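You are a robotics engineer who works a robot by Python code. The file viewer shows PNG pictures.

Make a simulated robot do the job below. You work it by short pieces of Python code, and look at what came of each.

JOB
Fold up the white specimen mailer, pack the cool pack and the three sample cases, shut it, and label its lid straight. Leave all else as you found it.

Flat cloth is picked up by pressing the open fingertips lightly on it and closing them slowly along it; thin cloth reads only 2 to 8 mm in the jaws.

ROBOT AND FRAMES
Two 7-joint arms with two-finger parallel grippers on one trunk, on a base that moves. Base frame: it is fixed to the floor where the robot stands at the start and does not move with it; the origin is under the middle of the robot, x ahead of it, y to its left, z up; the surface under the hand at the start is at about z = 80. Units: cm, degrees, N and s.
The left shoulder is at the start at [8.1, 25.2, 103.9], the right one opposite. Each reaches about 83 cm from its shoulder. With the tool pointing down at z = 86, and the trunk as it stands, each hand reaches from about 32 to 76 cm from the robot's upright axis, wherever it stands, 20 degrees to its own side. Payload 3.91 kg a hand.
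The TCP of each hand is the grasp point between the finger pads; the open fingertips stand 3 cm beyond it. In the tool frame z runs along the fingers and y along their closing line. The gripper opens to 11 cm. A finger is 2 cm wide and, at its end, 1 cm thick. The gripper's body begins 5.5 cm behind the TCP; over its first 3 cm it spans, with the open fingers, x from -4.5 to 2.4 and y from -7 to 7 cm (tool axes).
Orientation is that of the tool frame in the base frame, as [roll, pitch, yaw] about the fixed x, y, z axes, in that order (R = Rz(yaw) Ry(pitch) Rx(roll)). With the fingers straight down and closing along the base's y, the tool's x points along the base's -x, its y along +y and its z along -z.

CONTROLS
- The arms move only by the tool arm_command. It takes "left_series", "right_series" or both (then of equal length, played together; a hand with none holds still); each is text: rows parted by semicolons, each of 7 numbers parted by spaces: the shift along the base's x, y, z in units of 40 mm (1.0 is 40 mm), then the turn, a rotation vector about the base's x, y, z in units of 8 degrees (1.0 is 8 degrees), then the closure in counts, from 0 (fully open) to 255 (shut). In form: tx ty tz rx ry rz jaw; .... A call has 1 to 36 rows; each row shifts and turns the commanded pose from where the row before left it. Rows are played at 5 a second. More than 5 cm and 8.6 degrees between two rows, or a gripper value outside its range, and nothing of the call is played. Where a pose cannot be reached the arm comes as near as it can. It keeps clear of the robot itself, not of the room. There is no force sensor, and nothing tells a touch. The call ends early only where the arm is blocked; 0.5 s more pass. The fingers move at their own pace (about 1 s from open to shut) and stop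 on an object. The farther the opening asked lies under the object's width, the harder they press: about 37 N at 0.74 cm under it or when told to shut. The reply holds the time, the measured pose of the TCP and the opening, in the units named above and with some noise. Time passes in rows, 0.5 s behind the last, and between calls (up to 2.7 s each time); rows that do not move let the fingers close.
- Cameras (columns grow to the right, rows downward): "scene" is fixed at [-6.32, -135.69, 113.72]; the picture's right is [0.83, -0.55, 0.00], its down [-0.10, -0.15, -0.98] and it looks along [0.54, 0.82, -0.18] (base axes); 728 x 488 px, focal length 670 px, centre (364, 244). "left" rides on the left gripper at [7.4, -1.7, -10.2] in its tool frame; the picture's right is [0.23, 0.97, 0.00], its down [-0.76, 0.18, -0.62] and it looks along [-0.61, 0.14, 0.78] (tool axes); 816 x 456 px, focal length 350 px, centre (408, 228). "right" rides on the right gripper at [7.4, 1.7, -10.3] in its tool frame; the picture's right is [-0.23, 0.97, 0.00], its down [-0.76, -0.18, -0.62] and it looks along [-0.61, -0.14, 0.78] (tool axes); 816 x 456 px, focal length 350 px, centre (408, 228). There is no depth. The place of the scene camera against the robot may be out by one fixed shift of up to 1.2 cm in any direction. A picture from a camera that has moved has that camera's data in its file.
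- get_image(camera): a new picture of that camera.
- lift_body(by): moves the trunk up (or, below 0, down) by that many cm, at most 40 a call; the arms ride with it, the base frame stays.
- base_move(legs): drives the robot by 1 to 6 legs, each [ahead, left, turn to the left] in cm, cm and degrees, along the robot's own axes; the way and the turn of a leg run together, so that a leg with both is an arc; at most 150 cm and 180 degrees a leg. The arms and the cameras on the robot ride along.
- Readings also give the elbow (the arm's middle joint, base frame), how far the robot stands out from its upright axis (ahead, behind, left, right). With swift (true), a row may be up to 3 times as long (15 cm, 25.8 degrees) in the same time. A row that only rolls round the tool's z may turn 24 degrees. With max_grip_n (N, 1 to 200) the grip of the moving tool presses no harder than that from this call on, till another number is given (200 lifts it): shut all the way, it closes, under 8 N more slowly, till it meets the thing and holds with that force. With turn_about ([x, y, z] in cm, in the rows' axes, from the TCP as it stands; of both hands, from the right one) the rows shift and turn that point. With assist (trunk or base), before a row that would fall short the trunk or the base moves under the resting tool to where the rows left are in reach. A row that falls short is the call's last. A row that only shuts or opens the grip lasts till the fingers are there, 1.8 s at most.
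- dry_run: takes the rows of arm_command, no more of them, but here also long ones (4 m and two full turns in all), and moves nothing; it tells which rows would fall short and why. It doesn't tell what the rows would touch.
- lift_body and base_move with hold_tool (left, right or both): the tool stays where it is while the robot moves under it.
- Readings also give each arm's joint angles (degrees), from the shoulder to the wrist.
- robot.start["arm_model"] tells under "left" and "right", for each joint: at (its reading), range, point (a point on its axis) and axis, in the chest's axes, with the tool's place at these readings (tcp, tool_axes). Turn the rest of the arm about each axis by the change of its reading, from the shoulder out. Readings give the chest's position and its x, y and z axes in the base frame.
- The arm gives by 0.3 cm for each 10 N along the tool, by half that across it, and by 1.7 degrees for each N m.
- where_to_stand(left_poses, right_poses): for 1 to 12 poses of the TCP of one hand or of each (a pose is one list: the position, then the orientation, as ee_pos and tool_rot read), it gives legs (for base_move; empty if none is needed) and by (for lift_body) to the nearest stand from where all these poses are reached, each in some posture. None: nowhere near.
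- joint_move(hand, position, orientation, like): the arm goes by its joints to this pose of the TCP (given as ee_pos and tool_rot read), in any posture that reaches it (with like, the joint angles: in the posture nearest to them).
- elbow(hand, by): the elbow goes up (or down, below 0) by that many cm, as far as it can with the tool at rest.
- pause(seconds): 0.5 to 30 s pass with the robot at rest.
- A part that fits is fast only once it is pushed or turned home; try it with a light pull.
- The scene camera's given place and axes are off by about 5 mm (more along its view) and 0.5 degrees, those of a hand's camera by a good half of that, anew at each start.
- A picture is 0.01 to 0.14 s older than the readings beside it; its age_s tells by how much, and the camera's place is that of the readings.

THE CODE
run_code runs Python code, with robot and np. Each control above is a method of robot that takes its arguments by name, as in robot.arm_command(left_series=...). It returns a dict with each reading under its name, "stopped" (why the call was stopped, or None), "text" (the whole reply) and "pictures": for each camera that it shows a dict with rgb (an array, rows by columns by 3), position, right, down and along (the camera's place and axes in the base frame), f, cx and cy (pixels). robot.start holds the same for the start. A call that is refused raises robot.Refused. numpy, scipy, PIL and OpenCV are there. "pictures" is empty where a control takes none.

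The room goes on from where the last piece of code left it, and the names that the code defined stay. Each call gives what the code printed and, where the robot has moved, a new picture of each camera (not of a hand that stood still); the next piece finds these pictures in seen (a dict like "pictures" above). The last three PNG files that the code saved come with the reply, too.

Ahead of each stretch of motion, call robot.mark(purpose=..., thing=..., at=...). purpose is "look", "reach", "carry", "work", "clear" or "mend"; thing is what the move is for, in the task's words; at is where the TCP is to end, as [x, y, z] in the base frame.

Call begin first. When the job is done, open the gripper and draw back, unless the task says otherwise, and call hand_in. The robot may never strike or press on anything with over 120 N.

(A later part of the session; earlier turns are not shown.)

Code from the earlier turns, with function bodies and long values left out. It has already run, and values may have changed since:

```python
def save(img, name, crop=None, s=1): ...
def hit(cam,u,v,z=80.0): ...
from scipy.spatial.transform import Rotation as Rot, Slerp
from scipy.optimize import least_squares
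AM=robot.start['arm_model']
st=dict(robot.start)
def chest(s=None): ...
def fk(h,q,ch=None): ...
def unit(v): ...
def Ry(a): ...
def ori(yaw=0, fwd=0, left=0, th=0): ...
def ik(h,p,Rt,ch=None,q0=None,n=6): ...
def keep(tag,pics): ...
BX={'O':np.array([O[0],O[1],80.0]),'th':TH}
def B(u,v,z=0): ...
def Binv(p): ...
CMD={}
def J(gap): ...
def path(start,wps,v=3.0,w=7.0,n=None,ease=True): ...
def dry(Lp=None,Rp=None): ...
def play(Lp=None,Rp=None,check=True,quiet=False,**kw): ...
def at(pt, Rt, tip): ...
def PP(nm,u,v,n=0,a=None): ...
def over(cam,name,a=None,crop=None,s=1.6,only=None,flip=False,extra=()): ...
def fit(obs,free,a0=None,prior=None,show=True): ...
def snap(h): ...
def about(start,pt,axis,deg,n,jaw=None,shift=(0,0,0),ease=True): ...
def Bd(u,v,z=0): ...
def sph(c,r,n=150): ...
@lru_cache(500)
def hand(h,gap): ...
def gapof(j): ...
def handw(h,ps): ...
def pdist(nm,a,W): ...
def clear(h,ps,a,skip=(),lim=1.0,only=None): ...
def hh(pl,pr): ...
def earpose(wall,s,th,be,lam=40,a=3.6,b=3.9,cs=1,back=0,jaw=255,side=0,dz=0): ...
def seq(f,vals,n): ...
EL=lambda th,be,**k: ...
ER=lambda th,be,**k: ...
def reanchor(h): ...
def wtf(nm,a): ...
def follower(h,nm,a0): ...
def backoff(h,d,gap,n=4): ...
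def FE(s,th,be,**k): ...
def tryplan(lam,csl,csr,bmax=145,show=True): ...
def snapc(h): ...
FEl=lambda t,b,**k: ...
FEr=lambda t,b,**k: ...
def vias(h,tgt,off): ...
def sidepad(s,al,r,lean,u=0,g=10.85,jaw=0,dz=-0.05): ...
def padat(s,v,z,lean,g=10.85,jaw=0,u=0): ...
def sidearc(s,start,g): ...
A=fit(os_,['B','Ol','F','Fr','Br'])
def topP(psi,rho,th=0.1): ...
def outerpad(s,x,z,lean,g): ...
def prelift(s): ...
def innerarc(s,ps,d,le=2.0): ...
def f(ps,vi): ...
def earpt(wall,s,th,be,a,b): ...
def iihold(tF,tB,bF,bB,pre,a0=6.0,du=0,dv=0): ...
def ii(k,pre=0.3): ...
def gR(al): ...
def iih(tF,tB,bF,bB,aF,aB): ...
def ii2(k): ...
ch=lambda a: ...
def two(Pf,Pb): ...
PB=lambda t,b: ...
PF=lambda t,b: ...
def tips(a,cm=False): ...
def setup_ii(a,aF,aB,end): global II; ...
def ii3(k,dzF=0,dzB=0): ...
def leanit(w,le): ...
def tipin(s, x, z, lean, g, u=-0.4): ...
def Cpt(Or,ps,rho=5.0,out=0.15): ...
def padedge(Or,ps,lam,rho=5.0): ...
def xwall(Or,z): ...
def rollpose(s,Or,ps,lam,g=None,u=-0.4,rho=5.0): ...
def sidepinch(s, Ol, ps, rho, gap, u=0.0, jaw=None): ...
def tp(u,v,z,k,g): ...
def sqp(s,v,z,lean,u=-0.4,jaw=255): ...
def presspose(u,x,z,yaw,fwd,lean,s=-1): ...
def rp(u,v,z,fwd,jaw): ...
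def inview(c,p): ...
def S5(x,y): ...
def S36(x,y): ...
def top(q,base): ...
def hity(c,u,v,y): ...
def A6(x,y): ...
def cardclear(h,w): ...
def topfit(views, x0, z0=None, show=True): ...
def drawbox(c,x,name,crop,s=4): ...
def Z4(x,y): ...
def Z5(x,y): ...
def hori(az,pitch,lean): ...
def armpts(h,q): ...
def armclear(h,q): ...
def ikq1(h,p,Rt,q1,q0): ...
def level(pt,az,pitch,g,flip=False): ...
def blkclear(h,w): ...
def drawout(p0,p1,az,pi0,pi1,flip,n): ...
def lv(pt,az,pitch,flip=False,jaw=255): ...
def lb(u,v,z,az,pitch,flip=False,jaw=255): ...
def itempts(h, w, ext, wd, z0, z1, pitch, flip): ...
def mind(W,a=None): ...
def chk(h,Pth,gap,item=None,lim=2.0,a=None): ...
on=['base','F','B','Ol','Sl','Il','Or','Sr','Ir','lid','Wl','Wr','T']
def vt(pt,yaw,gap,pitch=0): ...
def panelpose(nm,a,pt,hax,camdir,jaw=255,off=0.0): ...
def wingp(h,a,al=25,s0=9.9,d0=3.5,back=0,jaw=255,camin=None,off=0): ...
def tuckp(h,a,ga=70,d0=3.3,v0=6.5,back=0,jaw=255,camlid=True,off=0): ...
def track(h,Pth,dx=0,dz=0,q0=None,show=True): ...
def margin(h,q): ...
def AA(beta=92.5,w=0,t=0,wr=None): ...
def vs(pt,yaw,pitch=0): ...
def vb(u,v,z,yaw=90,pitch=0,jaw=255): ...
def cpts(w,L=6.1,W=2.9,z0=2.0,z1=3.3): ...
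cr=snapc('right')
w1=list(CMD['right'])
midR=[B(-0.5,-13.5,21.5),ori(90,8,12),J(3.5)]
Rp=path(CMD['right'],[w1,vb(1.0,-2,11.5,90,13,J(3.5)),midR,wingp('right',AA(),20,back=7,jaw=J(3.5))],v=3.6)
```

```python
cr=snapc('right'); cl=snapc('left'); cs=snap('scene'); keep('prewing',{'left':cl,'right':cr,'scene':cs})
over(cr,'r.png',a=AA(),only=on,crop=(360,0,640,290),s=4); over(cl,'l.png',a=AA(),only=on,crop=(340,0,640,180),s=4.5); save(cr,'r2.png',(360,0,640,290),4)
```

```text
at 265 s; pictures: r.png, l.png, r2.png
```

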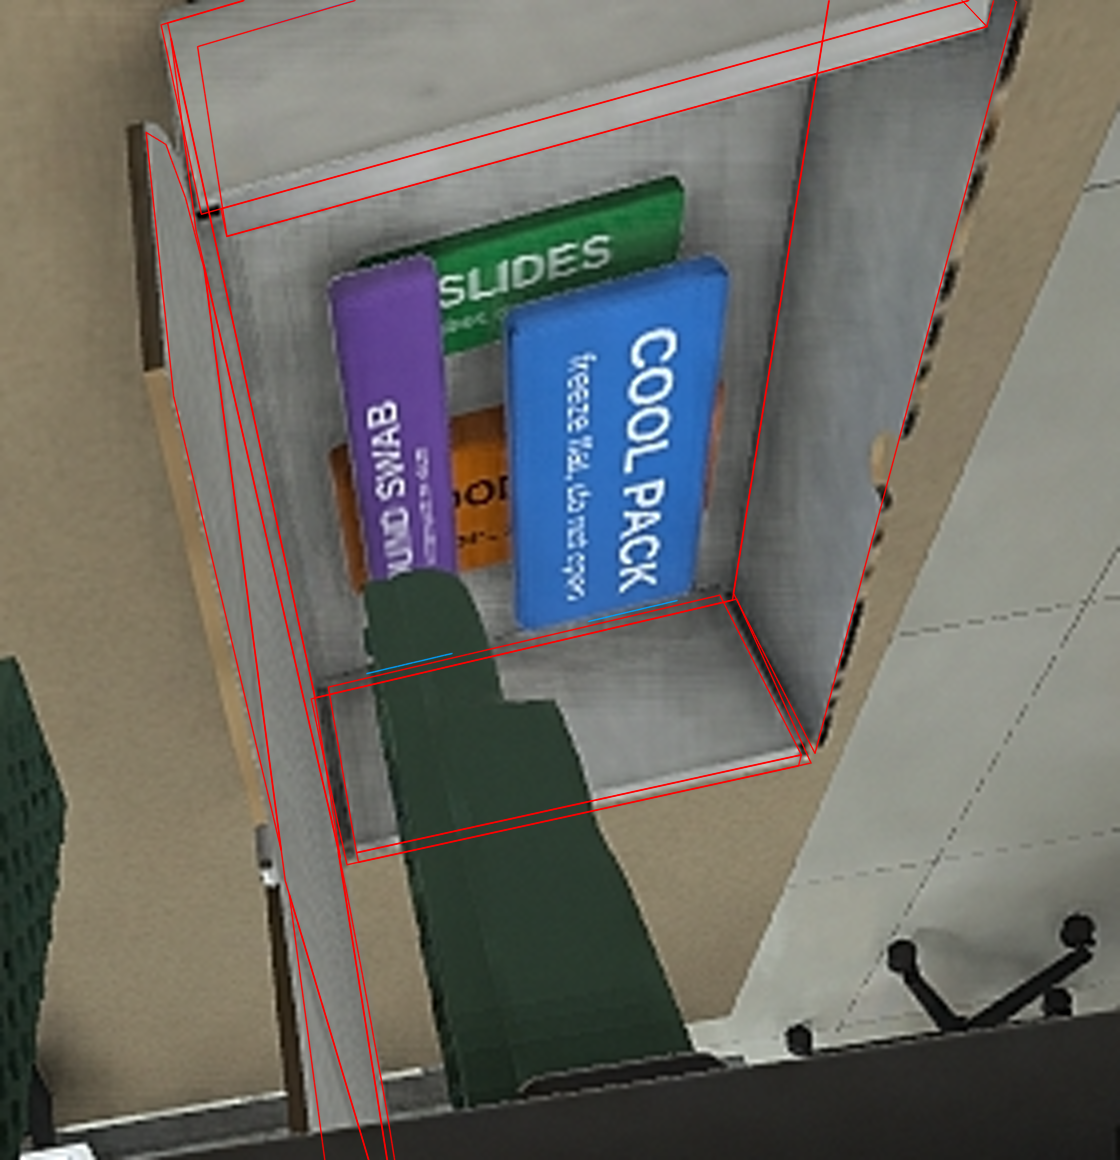

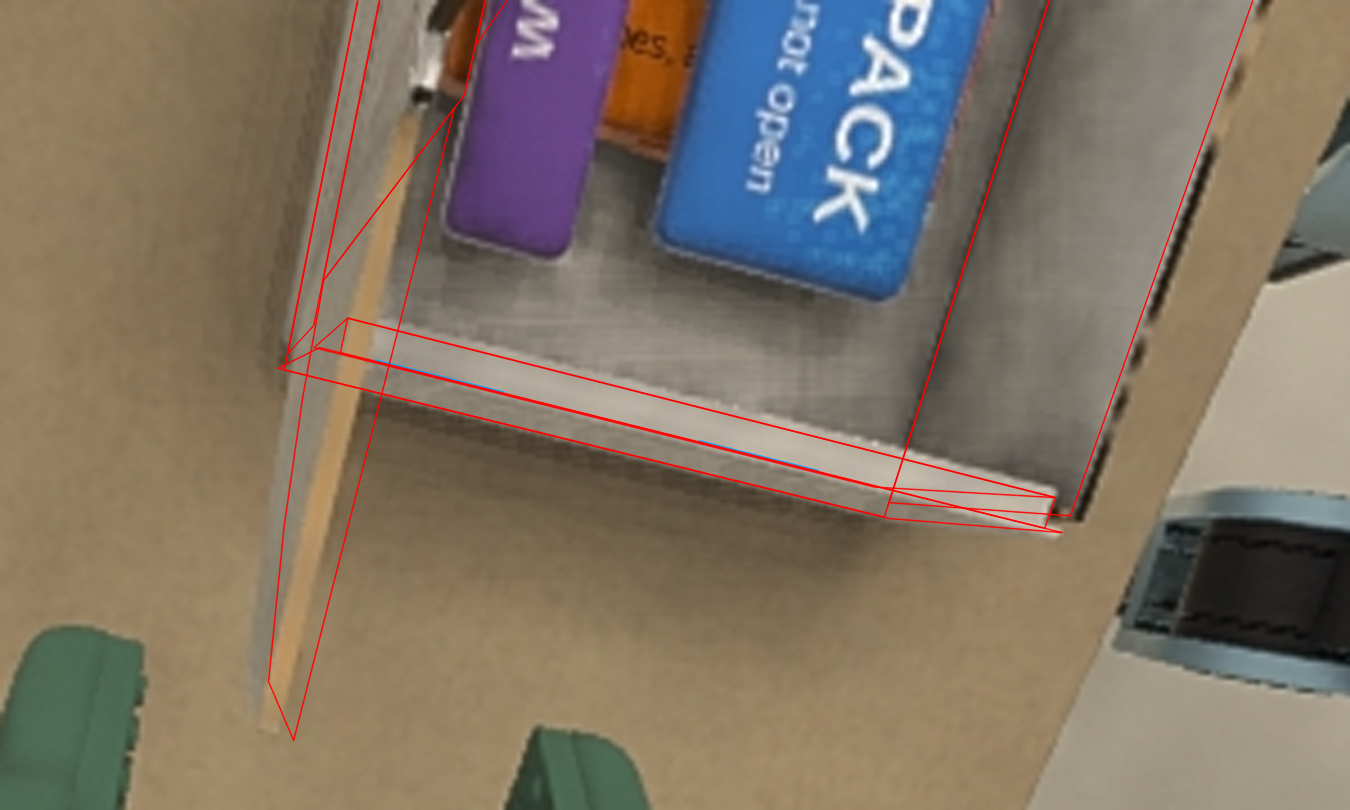

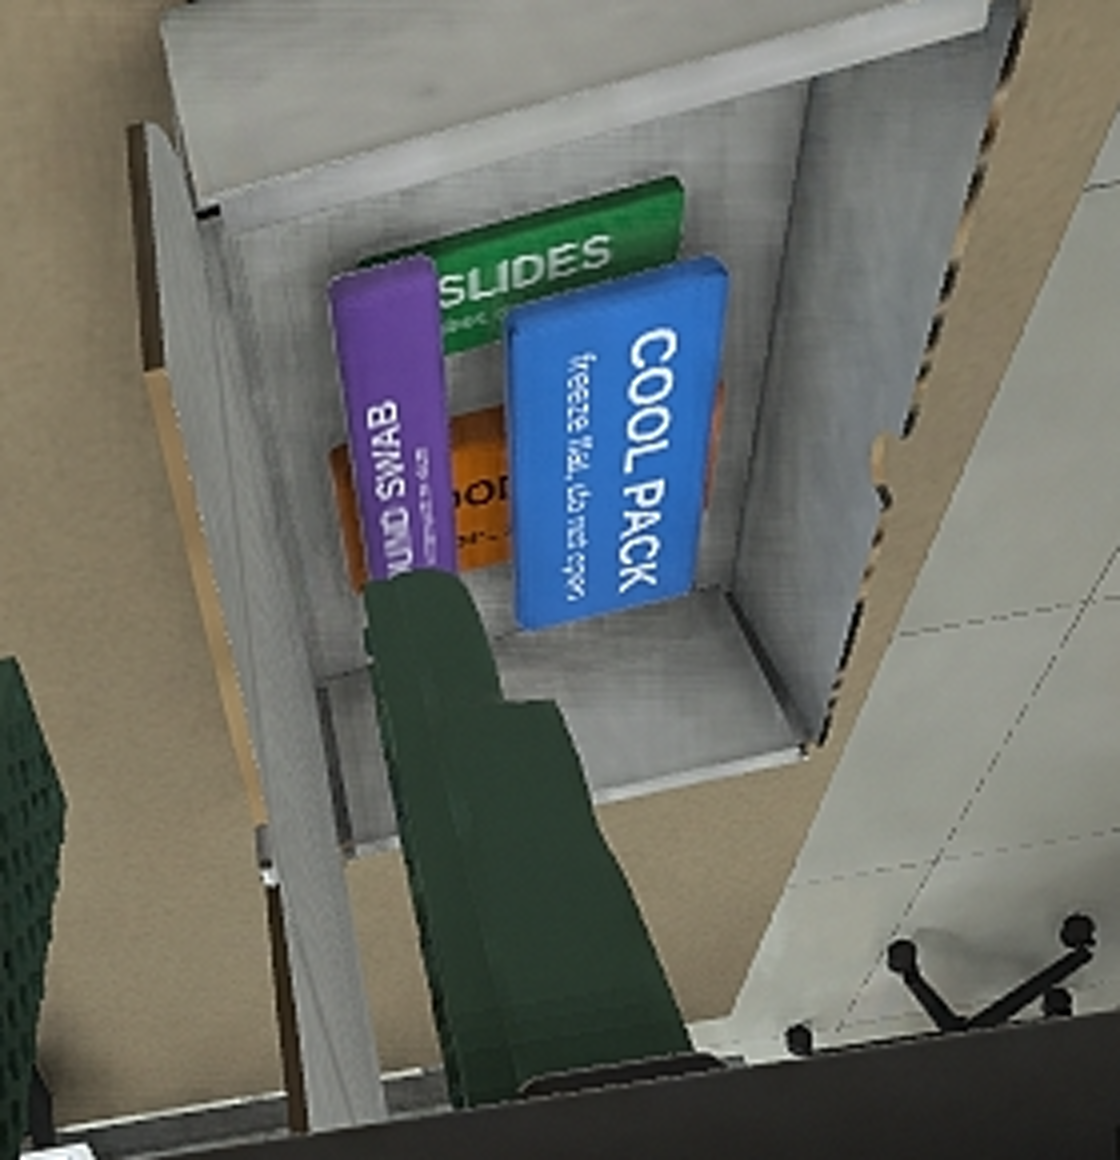

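```python
obs=[(cr,'Wr',(27.3,-17.45),(401.3,93)),(cr,'Wr',(21.6,-17.45),(396.5,31)),(cr,'Wr',(29.6,-10.95),(429.5,206.5)),(cl,'Wl',(27.3,17.45),(402,162.2)),(cl,'Wl',(29.6,10.95),(432.9,24.4)),
 (cl,'F',(-15,11.7),(578.2,115.3)),(cr,'F',(-15,11.7),(564.3,186)),(cr,'B',(15,-11.7),(413,53)),(cr,'F',((-15,-11.7),(-15,11.7)),(612.5,5))]
O_=BX['O'].copy(); a=fit(obs,['x','y','th','lid','F'],AA())
beta0=180-a['B']-a['lid']; print(beta0,BX)
def wingseq(h,al=20,wmax=98,bend=38):
    return path(CMD[h],[wingp(h,AA(beta0),al)],n=3)+[wingp(h,AA(beta0,w),al) for w in np.linspace(0,wmax,15)[1:]]+[wingp(h,AA(b,wmax),al) for b in np.linspace(beta0,bend,10)[1:]]
print(dry(wingseq('left'),wingseq('right')))
```

```text
{'x': 55.88, 'y': 2.48, 'th': -0.21, 'lid': -2.03, 'F': 89.83} res [ 0.2  4.3  1.8 -0.4 -2.5  5.  -0.2 -0.1  2.6 -4.  -0.4 -1.1 -0.7  1.8
 -0.3  2.  -1.3]
94.53232242621496 {'O': array([55.88105294,  2.4849013 , 80.        ]), 'th': np.float64(-0.21009832226354622)}
every row is in reach
at 265 s; pictures: scene
```

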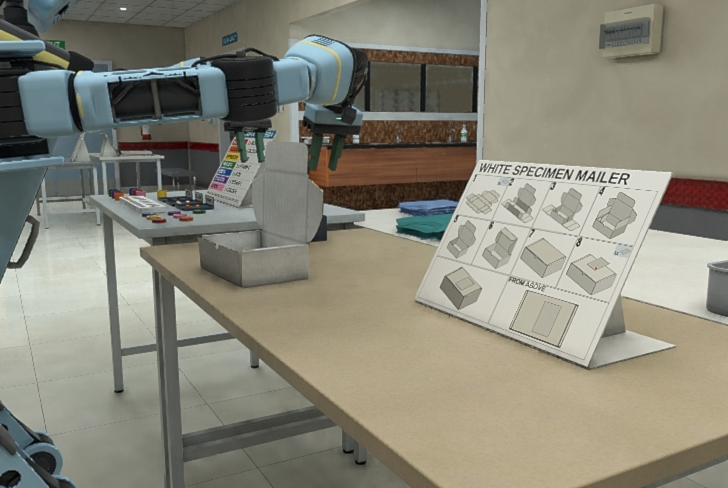

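```python
BX['O']=np.array([56.1,2.5,80.]); BX['th']=0.0
a=fit(obs,['y','th','lid','F'],AA()); beta0=180-a['B']-a['lid']; print(beta0); A['F']=float(a['F'])
over(cr,'r.png',a=AA(beta0),only=on,crop=(360,0,640,290),s=4); over(cl,'l.png',a=AA(beta0),only=on,crop=(340,0,640,180),s=4.5); over(cs,'s.png',a=AA(beta0),only=on,crop=(180,120,360,300),s=5)
```

```text
{'y': 2.49, 'th': -0.31, 'lid': -1.02, 'F': 88.03} res [ 0.8  4.1  0.5 -0.2 -1.6  5.  -0.7 -0.4  3.1 -4.3 -0.6 -1.  -0.8  1.9
 -2.7  2.5 -1.7]
93.52105089145826
at 265 s; pictures: r.png, l.png, s.png
```

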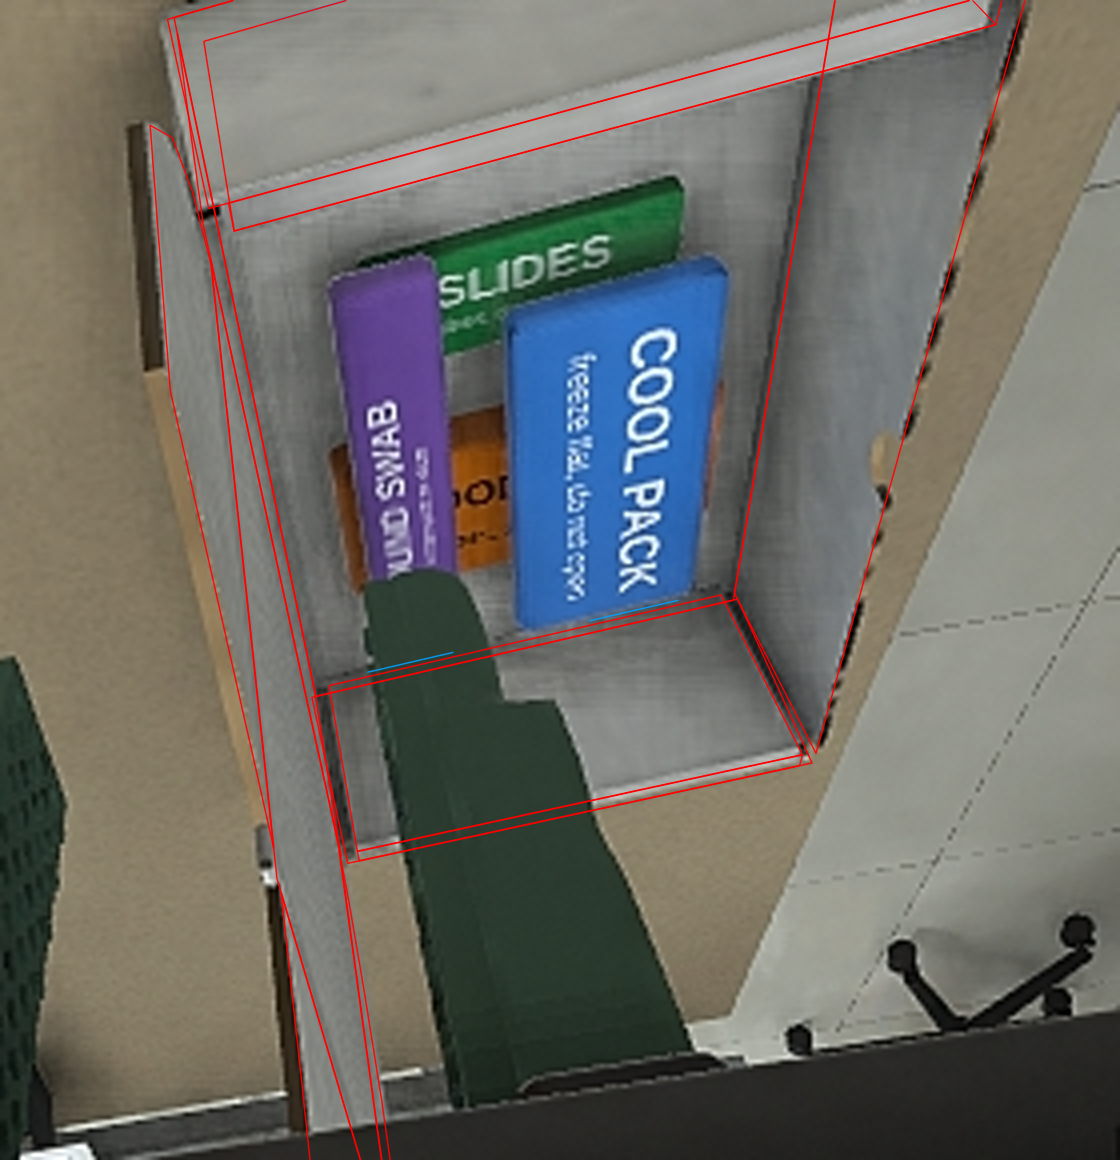

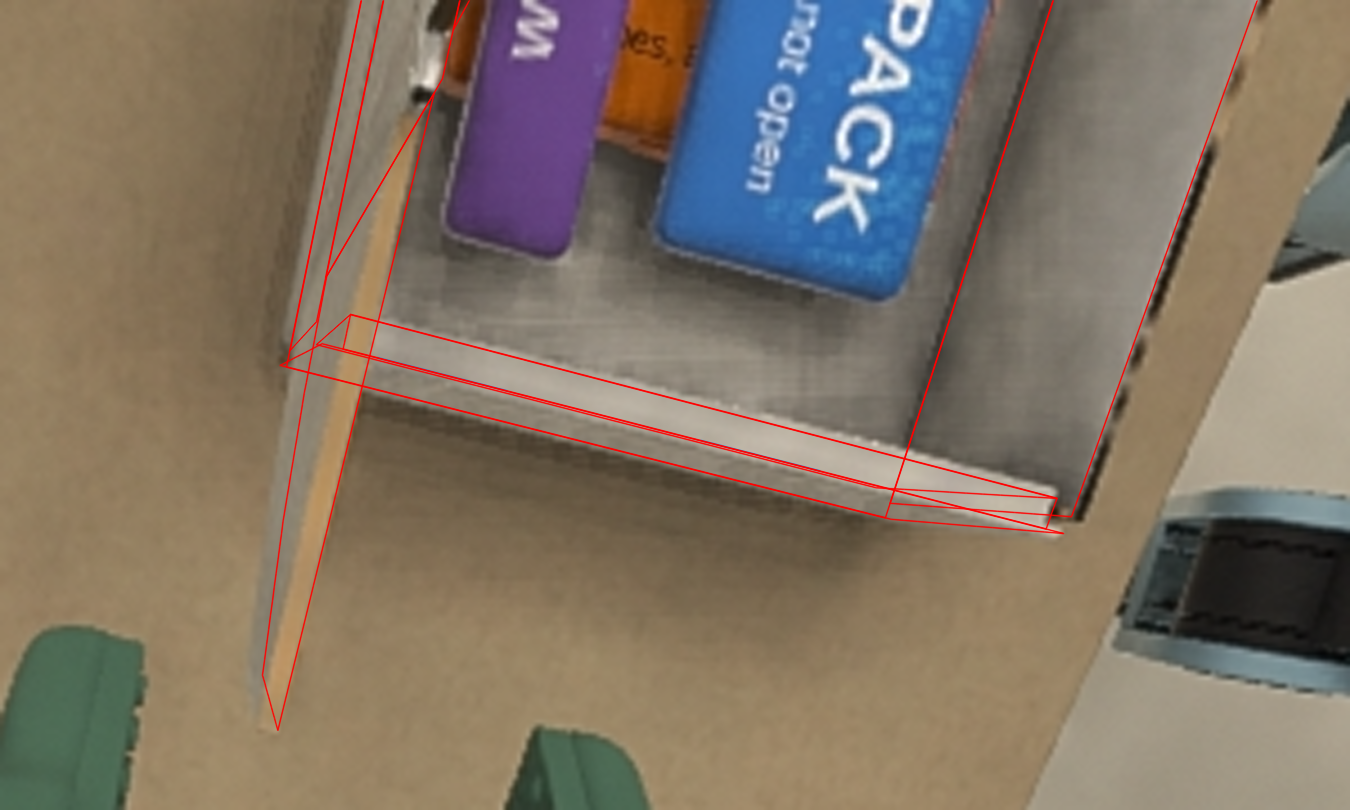

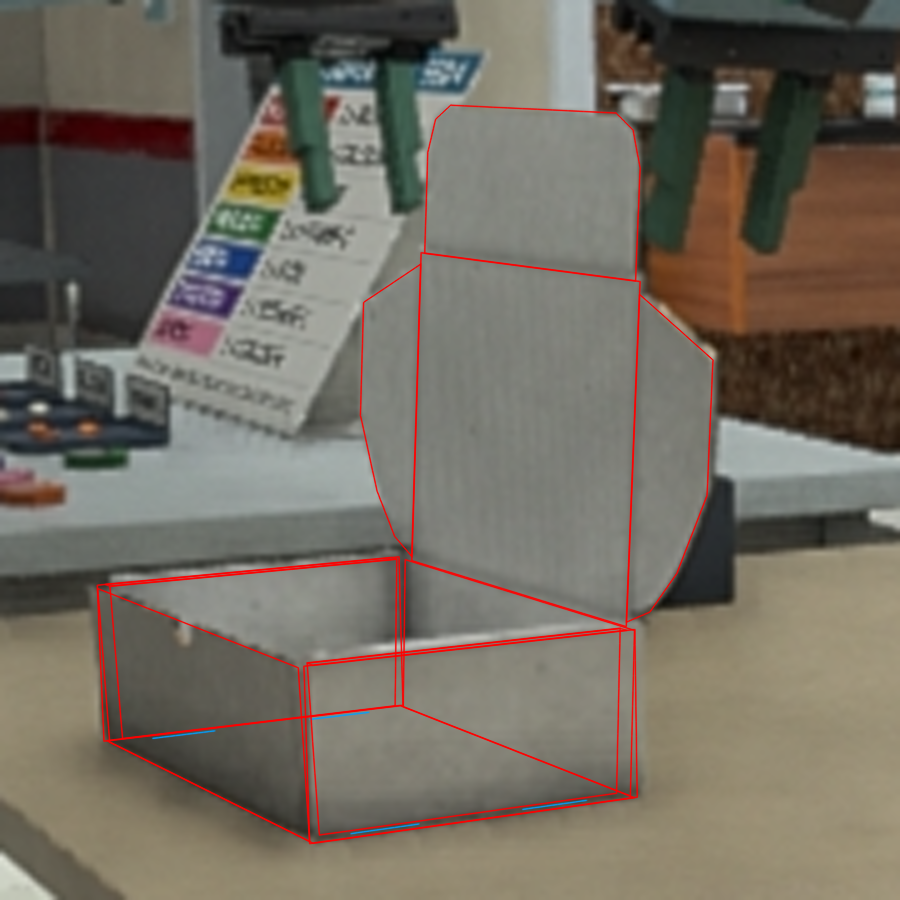

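```python
AL=20
def W_(h,beta,w,back=0,jaw=255): return wingp(h,AA(beta,w),AL,back=back,jaw=jaw,off=-0.04)
for h in('left','right'):
    for b,w in((beta0,0),(beta0,50),(beta0,98),(60,98),(38,98)):
        print(h,b,w,clear(h,W_(h,b,w,jaw=J(0.2)),AA(b,w),skip=[('f','Wl'),('f','Wr')],lim=2.2))
PP_={}
for h in('left','right'):
    PP_[h]=path(CMD[h],[W_(h,beta0,0,3,J(2.6)),W_(h,beta0,0,0,J(1.8))],n=5); PP_[h]+=[W_(h,beta0,0,0,255)]*2
robot.mark(purpose='reach',thing='wings of the lid',at=[round(float(v),1) for v in PP_['right'][-1][0]])
r=play(PP_['left'],PP_['right'],max_grip_n=30)
```

```text
left 93.52105089145826 0 []
left 93.52105089145826 50 []
left 93.52105089145826 98 []
left 60 98 []
left 38 98 [('f-', 'Sl', 2.1), ('f-', 'Il', 2.2)]
right 93.52105089145826 0 []
right 93.52105089145826 50 []
right 93.52105089145826 98 [('body', 'T', 1.4)]
right 60 98 [('body', 'T', 1.4)]
right 38 98 [('f-', 'Sr', 2.1), ('f-', 'Ir', 2.2), ('body', 'T', 1.4)]
left box [ 8.7  15.64 20.37] err [-0.12  0.16  0.09] rot [ 0.2 -0.4  0.1] gap 0.22 q [118.4, 27.5, -92.7, 58.8, -68.0, 83.3, -59.3] elb [38.29, 37.7, 117.35]
right box [  8.8  -15.49  20.46] err [-0.02 -0.01  0.18] rot [ 0.  -0.4 -0.1] gap 0.23 q [114.1, 22.1, -83.6, 58.1, 104.2, -85.6, -53.3] elb [39.36, -34.79, 115.89]
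t 267.5 chest [5.46, 0.07, 116.55]
at 268 s; pictures: scene, right, left
```

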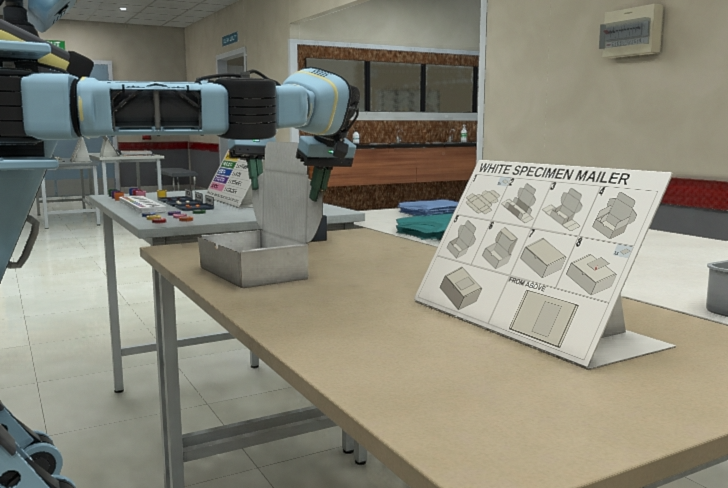

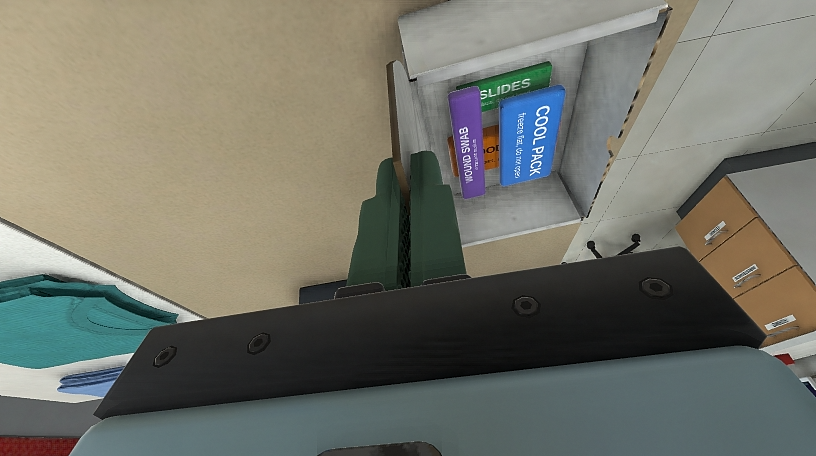

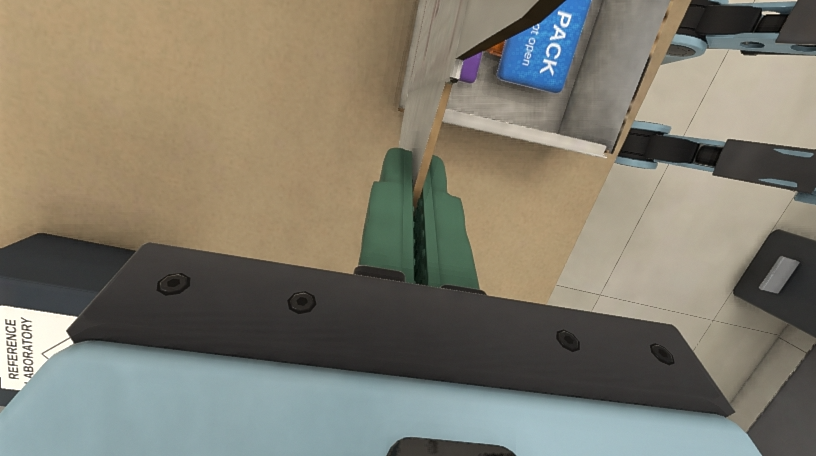

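```python
PP_={h:seq(lambda w:W_(h,beta0,w),[(0,),(98,)],16) for h in('left','right')}
robot.mark(purpose='work',thing='wings of the lid',at=[round(float(v),1) for v in PP_['right'][-1][0]])
r=play(PP_['left'],PP_['right'])
cr=snapc('right'); cl=snapc('left'); cs=snap('scene'); keep('w98',{'left':cl,'right':cr,'scene':cs})
over(cs,'s.png',a=AA(beta0,98),only=on,crop=(180,120,360,300),s=5)
```

```text
left box [ 4.07 10.27 20.63] err [-0.14 -0.16  0.07] rot [-0.3 -0.3 -0.1] gap 0.22 q [130.6, 25.9, -107.7, 90.3, -91.8, 74.4, 72.3] elb [37.68, 36.88, 123.84]
right box [  4.13 -10.37  20.68] err [-0.09  0.07  0.12] rot [-0.  -0.3  0.3] gap 0.23 q [122.3, 19.8, -95.7, 85.8, 81.0, -83.3, 74.7] elb [39.32, -33.37, 120.0]
t 271.2 chest [5.37, 0.1, 116.65]
at 271 s; pictures: scene, right, left, s.png
```

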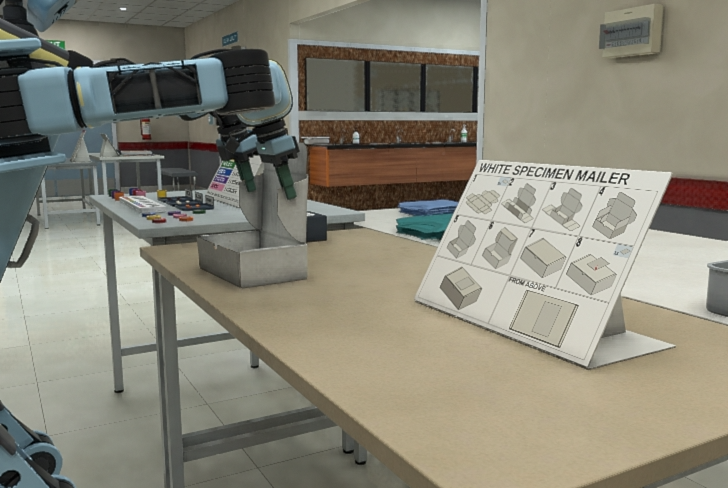

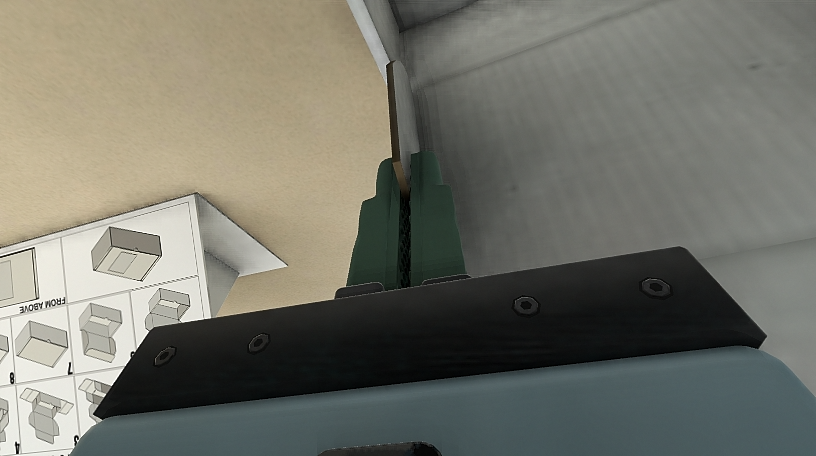

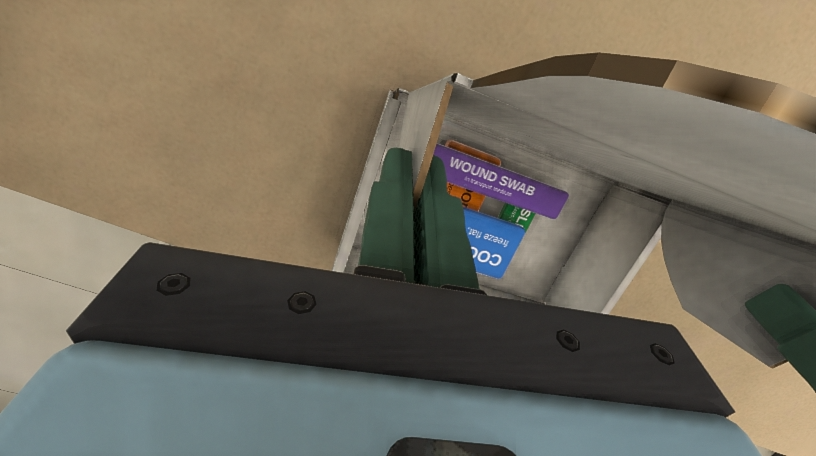

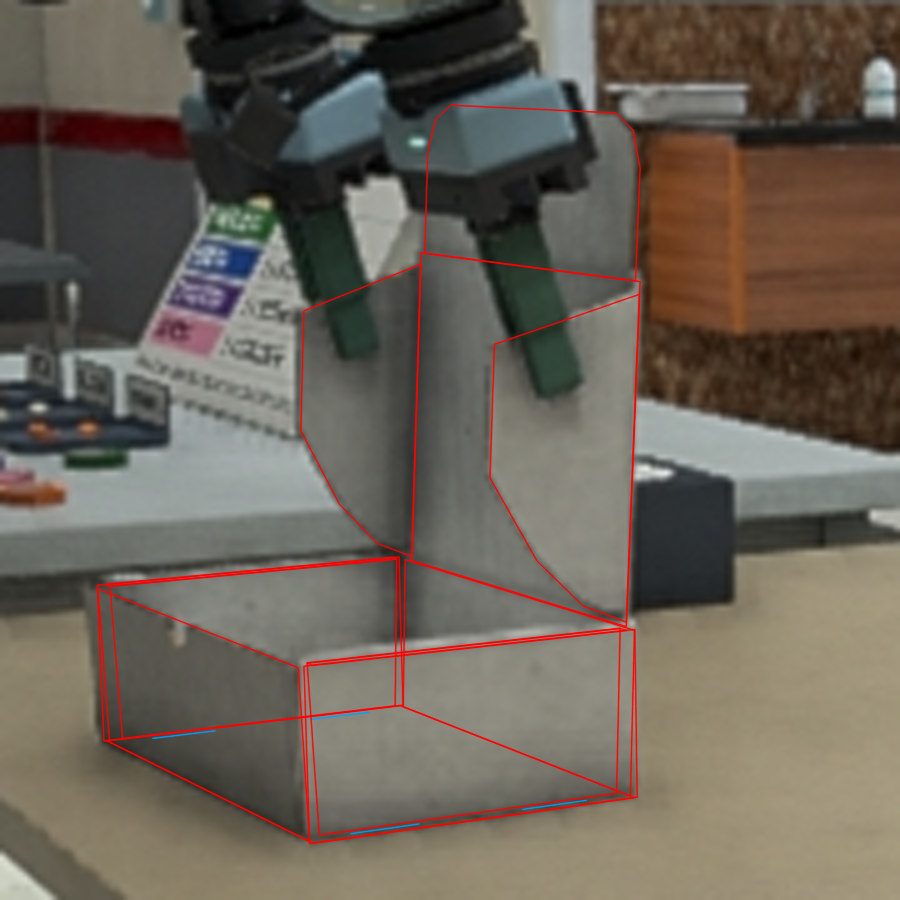

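```python
HG=B(7.75,0,7.7); print(Binv(PP('lid',15.05,0,0,AA(beta0))))
PP_={h:about(CMD[h],HG,Bd(0,-1,0),beta0-38,11) for h in('left','right')}
print(Binv(PP_['right'][-1][0]),Binv(W_('right',38,98)[0]))
robot.mark(purpose='work',thing='lid',at=[round(float(v),1) for v in PP_['right'][-1][0]])
r=play(PP_['left'],PP_['right'])
cr=snapc('right'); cl=snapc('left'); cs=snap('scene'); keep('b38',{'left':cl,'right':cr,'scene':cs})
over(cs,'s.png',a=AA(38,98),only=on,crop=(150,150,330,300),s=5)
```

```text
[7.92496444e+00 1.10238234e-17 7.59290925e+00]
[ -4.85470001 -10.43397496  12.0697644 ] [ -4.86706211 -10.43397496  11.87906892]
DRY: left hand would fall short: row 11 (row 11: joint 3, 5 at its end (1 is at the shoulder); short by 0.3 cm and 1.0 degrees; another posture of the arm reaches the last pose; with assist the robot looks for a place from which the rows are in reach)
Traceback (most recent call last):
  File "code171", line 5, in <module>
    r=play(PP_['left'],PP_['right'])
  File "code15", line 51, in play
    if t!='every row is in reach': print('DRY:',t); raise SystemExit
                                                    ^^^^^^^^^^^^^^^^
SystemExit
at 271 s; pictures: scene
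```

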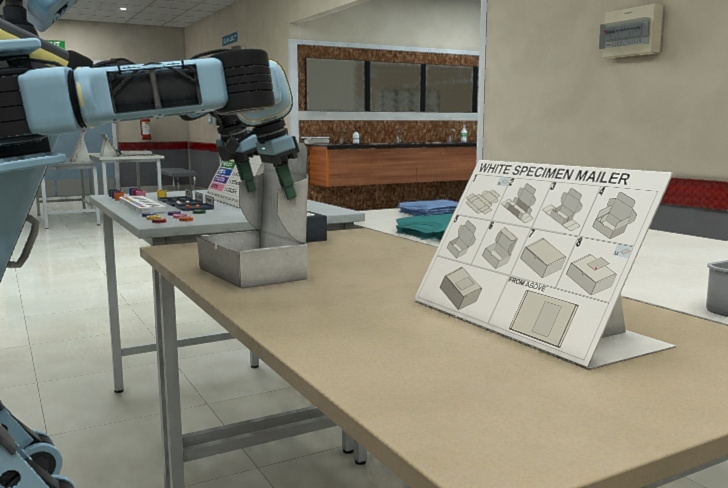

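```python
def ik_elb(h,w,ze,q0):
    lo,hi=np.array(AM[h]['range']).T
    def f(q):
        a,b,P_=fk(h,q); return np.r_[a-w[0],np.degrees(Rot.from_matrix(b@w[1].T).as_rotvec())*0.5,0.3*(P_[3][2]-ze),0.002*(q-q0)]
    return least_squares(f,np.clip(q0,lo+1,hi-1),bounds=(lo,hi)).x
qL=np.array(st['left_joint angles'],float)
ext=[W_('left',38,98,b) for b in(2,4,6)]
for ze in(123.8,116,110,104):
    q=ik_elb('left',CMD['left'],ze,qL); print('elbow z',ze,q.round(0),fk('left',q)[2][3].round(0))
    o=track('left',PP_['left']+ext,q0=q,show=False)
    for i in(5,10,13): print('    ',o[i][0].round(0),round(o[i][1],2),o[i][2][3].round(0))
```

```text
elbow z 123.8 [ 131.   25. -109.   90.  -91.   74.   72.] [ 38.  37. 124.]
     [ 128.   32. -116.  122. -139.   76.  112.] 0.0 [ 36.  40. 122.]
     [ 132.    8. -147.  127. -164.   93.  157.] 0.43 [ 40.  28. 124.]
     [ 132.    6. -145.  137. -162.  104.  159.] 0.0 [ 40.  27. 124.]
elbow z 116 [ 114.   27.  -85.   90. -106.   90.   69.] [ 38.  38. 116.]
     [ 108.   36.  -93.  122. -146.   88.   97.] 0.0 [ 36.  43. 112.]
     [ 132.    8. -147.  127. -164.   93.  157.] 0.43 [ 40.  28. 124.]
     [ 132.    6. -145.  137. -162.  104.  159.] 0.0 [ 40.  27. 124.]
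elbow z 110 [ 102.   24.  -66.   90. -118.  102.   65.] [ 38.  36. 110.]
     [  92.   35.  -76.  122. -153.   95.   85.] 0.0 [ 34.  42. 105.]
     [ 132.    8. -147.  127. -164.   93.  157.] 0.43 [ 40.  28. 124.]
     [ 132.    6. -145.  137. -162.  104.  159.] 0.0 [ 40.  27. 124.]
elbow z 104 [  90.   17.  -48.   90. -135.  113.   56.] [ 38.  33. 104.]
     [  75.   29.  -57.  122. -163.  101.   70.] 0.0 [32. 39. 98.]
     [ 132.    8. -147.  127. -164.   93.  157.] 0.43 [ 40.  28. 124.]
     [ 132.    6. -145.  137. -162.  104.  159.] 0.0 [ 40.  27. 124.]
at 271 s; pictures: none, as the robot has not moved
```

```python
def chz(dz,dx=0):
    cp,cR=chest(); return (cp+[dx-dz*2.55/11.7,0,dz],Ry(-dz*9/11.7)@cR)
def track(h,Pth,dz=0,dx=0,q0=None,show=True):
    q=np.array(q0 if q0 is not None else st[h+'_joint angles'],float); ch=chz(dz,dx); out=[]
    for i,w in enumerate(Pth):
        q,e=ik(h,w[0],w[1],ch=ch,q0=q,n=1); P_=fk(h,q,ch)[2]; out.append((q,e,P_))
        if show and (show is True or i%show==0 or i==len(Pth)-1): print(i,q.round(0),round(e,2),'elb',P_[3].round(0),'wr',P_[5].round(0))
    return out
GA=65
def T_(beta,t,back=0,jaw=255): return tuckp('right',AA(beta,92,t),GA,d0=3.4,v0=6.5,back=back,jaw=jaw,off=-0.04)
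def vhold(beta,t,d1=3.2,e=4.5,v=2.5,cl1=0,cl2=0):
    a=AA(beta,92,t); P1=PP('T',30.15+d1,v,-0.22-cl1,a); P2=PP('lid',30.15-e,v,-0.22-cl2,a)
    y=unit(P1-P2); x=Bd(0,-1,0); z=np.cross(x,y); Rt=np.c_[x,y,z]
    if z[2]>0: Rt=np.c_[x,-y,-z]
    return [at((P1+P2)/2,Rt,[0,0,3]),Rt,J(np.linalg.norm(P1-P2))]
Lsw=PP_['left']+[W_('left',38,98,b) for b in(2,4,6)]
Lsw+=path(Lsw[-1],[[B(-10,12,22),ori(150,45,0),J(5)],vhold(38,88,cl1=1,cl2=1)],n=8)+[vhold(38,88),vhold(30,108),vhold(18,108)]
Rsw=PP_['right']+[W_('right',38,98,b) for b in(2,4,6)]
Rsw+=path(Rsw[-1],[T_(38,0,6)],n=6)+[T_(38,t) for t in(0,20,40,60,88)]+[T_(38,88,6)]
for dz in(-5,-9):
    print('dz',dz); track('left',Lsw,dz,show=3); track('right',Rsw,dz,show=3)
for t in(0,20,40,60,88):
    a=AA(38,92,t); print(t,clear('right',T_(38,t,jaw=J(.2)),a,skip=[('f','T')],lim=2),clear('left',W_('left',38,98,jaw=J(.2)),AA(38,98,t),only=['T'],lim=2),hh(W_('left',38,98),T_(38,t)))
print(hh(vhold(38,88),T_(38,88)),clear('left',vhold(38,88),AA(38,92,88),lim=1.5),clear('left',vhold(18,108),AA(18,92,108),lim=1.5))
```

```text
dz -5
0 [ 139.   28. -105.   95.  -91.   78.   74.] 0.0 elb [ 37.  38. 121.] wr [ 54.  12. 118.]
3 [ 139.   33. -108.  115. -114.   75.   95.] 0.0 elb [ 36.  41. 120.] wr [ 45.  12. 114.]
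6 [ 135.   33. -113.  129. -141.   83.  114.] 0.0 elb [ 37.  41. 118.] wr [ 38.  12. 108.]
9 [ 135.   24. -131.  134. -164.   94.  137.] 0.0 elb [ 39.  36. 118.] wr [34. 12. 99.]
12 [ 139.   15. -137.  140. -162.  103.  148.] 0.0 elb [ 40.  32. 120.] wr [29. 12. 99.]
15 [ 170.   17. -140.  144. -138.   67.  126.] 1.42 elb [ 30.  33. 135.] wr [ 31.  14. 111.]
18 [ 165.   33. -126.  127.  -89.   54.   33.] 0.0 elb [ 30.  41. 131.] wr [ 40.  15. 119.]
21 [ 145.   15. -114.   89.  -63.   75.  -25.] 0.0 elb [ 38.  31. 124.] wr [ 53.   5. 117.]
24 [ 147.   16. -121.  114.  -99.   61.    9.] 0.0 elb [ 38.  32. 125.] wr [ 43.   5. 110.]
0 [130.  21. -92.  90.  82. -87.  77.] 0.0 elb [ 40. -35. 117.] wr [ 53.  -7. 118.]
3 [129.  26. -97. 111.  63. -85.  96.] 0.0 elb [ 39. -37. 116.] wr [ 45.  -7. 114.]
6 [ 126.   26. -104.  124.   39.  -91.  112.] 0.0 elb [ 39. -37. 114.] wr [ 38.  -7. 108.]
9 [ 121.   22. -115.  128.   14. -102.  124.] 0.0 elb [ 40. -35. 111.] wr [34. -7. 99.]
12 [ 119.   19. -116.  134.   11. -112.  126.] 0.0 elb [ 40. -33. 110.] wr [29. -7. 99.]
15 [ 137.   21. -139.  144.   -9.  -97.  120.] 0.37 elb [ 39. -35. 119.] wr [ 28. -15.  99.]
18 [ 153.   57. -144.  134.  -72.  -19.  112.] 0.0 elb [ 26. -52. 120.] wr [ 38. -28. 105.]
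21 [ 148.   41. -147.  128.  -73.  -36.   91.] 0.0 elb [ 32. -46. 122.] wr [ 40. -24. 101.]
24 [ 124.   34. -144.  108.  -99.  -69.   39.] 0.0 elb [ 37. -42. 111.] wr [ 44. -24.  87.]
25 [ 123.   41. -147.  108. -108.  -71.   42.] 0.0 elb [ 34. -46. 110.] wr [ 42. -29.  85.]
dz -9
0 [ 145.   28. -101.   95.  -88.   83.   73.] 0.0 elb [ 38.  38. 118.] wr [ 54.  12. 118.]
3 [ 146.   34. -104.  116. -108.   78.   93.] 0.0 elb [ 36.  41. 118.] wr [ 45.  12. 114.]
6 [ 142.   35. -110.  131. -134.   84.  112.] 0.0 elb [ 37.  42. 116.] wr [ 38.  12. 108.]
9 [ 135.   30. -119.  138. -162.   97.  125.] 0.0 elb [ 39.  40. 112.] wr [34. 12. 99.]
12 [ 139.   24. -125.  144. -161.  106.  135.] 0.13 elb [ 40.  37. 114.] wr [30. 12. 99.]
15 [ 170.   29. -126.  144. -127.   73.  109.] 1.77 elb [ 31.  39. 128.] wr [ 31.  14. 111.]
18 [ 164.   38. -114.  126.  -86.   66.   29.] 0.0 elb [ 30.  44. 125.] wr [ 40.  15. 119.]
21 [ 147.   17. -107.   90.  -64.   83.  -23.] 0.0 elb [ 39.  32. 120.] wr [ 53.   5. 117.]
24 [ 149.   20. -113.  115.  -96.   69.    6.] 0.0 elb [ 38.  34. 120.] wr [ 43.   5. 110.]
0 [136.  21. -89.  90.  85. -92.  77.] 0.0 elb [ 40. -35. 115.] wr [ 53.  -7. 118.]
3 [136.  26. -93. 111.  67. -89.  94.] 0.0 elb [ 39. -37. 114.] wr [ 45.  -7. 114.]
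6 [ 133.   27. -100.  126.   45.  -93.  110.] 0.0 elb [ 39. -37. 112.] wr [ 38.  -7. 108.]
9 [ 129.   22. -111.  132.   20. -103.  122.] 0.0 elb [ 41. -35. 109.] wr [34. -7. 99.]
12 [ 127.   19. -112.  138.   18. -114.  126.] 0.0 elb [ 41. -33. 109.] wr [29. -7. 99.]
15 [ 136.   29. -125.  144.   -6.  -93.  107.] 2.64 elb [ 39. -39. 112.] wr [ 30. -13.  98.]
18 [ 157.   63. -134.  137.  -55.   -9.   98.] 0.0 elb [ 24. -54. 115.] wr [ 38. -28. 105.]
21 [ 138.   55. -121.  132.  -56.  -14.   70.] 0.0 elb [ 30. -51. 111.] wr [ 40. -24. 101.]
24 [ 119.   47. -124.  114. -108.  -50.   43.] 0.0 elb [ 33. -48. 104.] wr [ 44. -24.  87.]
25 [ 120.   54. -130.  115. -117.  -55.   48.] 0.0 elb [ 30. -51. 104.] wr [ 42. -29.  85.]
0 [] [] 11.6
20 [] [('body', 'T', 1.9)] 11.3
40 [] [('f+', 'T', 1.9), ('body', 'T', -0.0)] 11.1
60 [] [('f+', 'T', -0.1), ('f-', 'T', 0.4), ('body', 'T', 0.1)] 11.1
88 [('f+', 'Wr', 0.5), ('body', 'F', 0.5), ('body', 'Fr', 0.5), ('body', 'Or', 0.1), ('body', 'Sr', 1.0), ('body', 'Ir', 0.9), ('wrist', 'table', 0.5)] [('f+', 'T', -0.0), ('f-', 'T', 0.1), ('body', 'T', 1.7)] 11.1
7.6 [('f+', 'T', 0.1), ('f-', 'lid', 0.1)] [('f+', 'F', 1.3), ('f+', 'lid', 1.5), ('f+', 'T', 0.1), ('f-', 'lid', 0.1)]
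at 271 s; pictures: none, as the robot has not moved
```

```python
def T_(beta,t,back=0,jaw=255): return tuckp('right',AA(beta,92,t),GA,d0=D0,v0=V0,back=back,jaw=jaw,off=-0.04)
for GA,D0,V0 in((72,3.6,7.2),(76,3.8,7.0),(80,4.2,6.8),(72,3.2,7.5)):
    for t in(80,88): print(GA,D0,V0,t,clear('right',T_(39,t,jaw=J(.2)),AA(39,88,t),skip=[('f','T')],lim=2.5))
GA,D0,V0=76,3.8,7.0
Lsw=PP_['left']+[W_('left',38,98,b) for b in(2,4,5)]
Lsw+=path(Lsw[-1],[[B(-10,15,19),ori(160,55,0),J(5)],vhold(38,88,cl1=1,cl2=1)],n=8)+[vhold(38,88),vhold(30,108),vhold(18,108)]
Rsw=PP_['right']+[W_('right',38,98,b) for b in(2,4,5)]
Rsw+=path(Rsw[-1],[T_(38,0,6)],n=8)+[T_(38,t) for t in(0,15,30,45,60,75,88)]+[T_(38,88,5)]
for dz,dx in((0,-8),(-5,-8),(-9,-8),(-5,-12),(-9,-12),(-13,-12)):
    s=''
    for h,Pth in(('left',Lsw),('right',Rsw)):
        o=track(h,Pth,dz,dx,show=False); M=np.array([margin(h,q) for q,e,_ in o]).min(0); Q=np.array([q for q,_,_ in o])
        s+=f' | {h[0]} err {max(e for _,e,_ in o):.1f} m {M.round(0).astype(int)} min|q6| {np.abs(Q[:,5]).min():.0f} maxstep {np.abs(np.diff(Q,axis=0)).max():.0f}'
    print(dz,dx,s)
```

```text
72 3.6 7.2 80 [('f+', 'Wr', 0.9), ('f-', 'Wr', 2.5), ('body', 'F', 2.2), ('body', 'Fr', 2.1), ('body', 'Or', 1.8), ('body', 'Sr', 2.2)]
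72 3.6 7.2 88 [('f+', 'Wr', 0.4), ('f-', 'Wr', 2.0), ('body', 'F', 2.1), ('body', 'Fr', 2.0), ('body', 'Or', 1.7), ('body', 'Sr', 2.1), ('body', 'Ir', 2.4)]
76 3.8 7.0 80 [('f+', 'Wr', 0.9), ('f-', 'Wr', 2.5), ('body', 'F', 2.4), ('body', 'Fr', 2.3), ('body', 'Or', 2.0), ('body', 'Sr', 2.4)]
76 3.8 7.0 88 [('f+', 'Wr', 0.4), ('f-', 'Wr', 2.0), ('body', 'F', 2.4), ('body', 'Fr', 2.3), ('body', 'Or', 2.0), ('body', 'Sr', 2.2)]
80 4.2 6.8 80 [('f+', 'Wr', 1.0), ('body', 'Or', 2.2), ('body', 'Sr', 2.5)]
80 4.2 6.8 88 [('f+', 'Wr', 0.4), ('f-', 'Wr', 2.1), ('body', 'Or', 2.2), ('body', 'Sr', 2.4)]
72 3.2 7.5 80 [('f+', 'lid', 2.2), ('f+', 'Wr', 0.7), ('f-', 'lid', 2.3), ('f-', 'Wr', 2.2), ('body', 'F', 2.4), ('body', 'Fr', 2.3), ('body', 'Or', 2.0), ('body', 'Sr', 2.4)]
72 3.2 7.5 88 [('f+', 'lid', 2.2), ('f+', 'Wr', 0.3), ('f-', 'lid', 2.3), ('f-', 'Wr', 1.8), ('body', 'F', 2.4), ('body', 'Fr', 2.3), ('body', 'Or', 2.0), ('body', 'Sr', 2.2)]
0 -8  | l err 0.6 m [13 28  0 14  0 28 17] min|q6| 36 maxstep 44 | r err 0.0 m [33 35  0 22 27 20  8] min|q6| 40 maxstep 26
-5 -8  | l err 0.0 m [ 0 29  0 10  0 27 27] min|q6| 34 maxstep 42 | r err 0.0 m [21 36  0 15 25 16  2] min|q6| 35 maxstep 29
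-9 -8  | l err 0.0 m [ 5 31 18  9  0 23 43] min|q6| 52 maxstep 29 | r err 0.7 m [12 36  0 11 25 14  0] min|q6| 28 maxstep 39
-5 -12  | l err 0.0 m [ 3 23  0 18  0 30 30] min|q6| 31 maxstep 42 | r err 0.4 m [24 29  0 23 27 24  0] min|q6| 32 maxstep 32
-9 -12  | l err 0.0 m [ 8 25 18 16  0 24 46] min|q6| 50 maxstep 30 | r err 1.5 m [15 30  0 18 32 22  0] min|q6| 24 maxstep 44
-13 -12  | l err 0.0 m [13 26 34 14  2 17 57] min|q6| 65 maxstep 26 | r err 0.0 m [29 29 28 15 79 20 60] min|q6| 8 maxstep 28
at 271 s; pictures: none, as the robot has not moved
```

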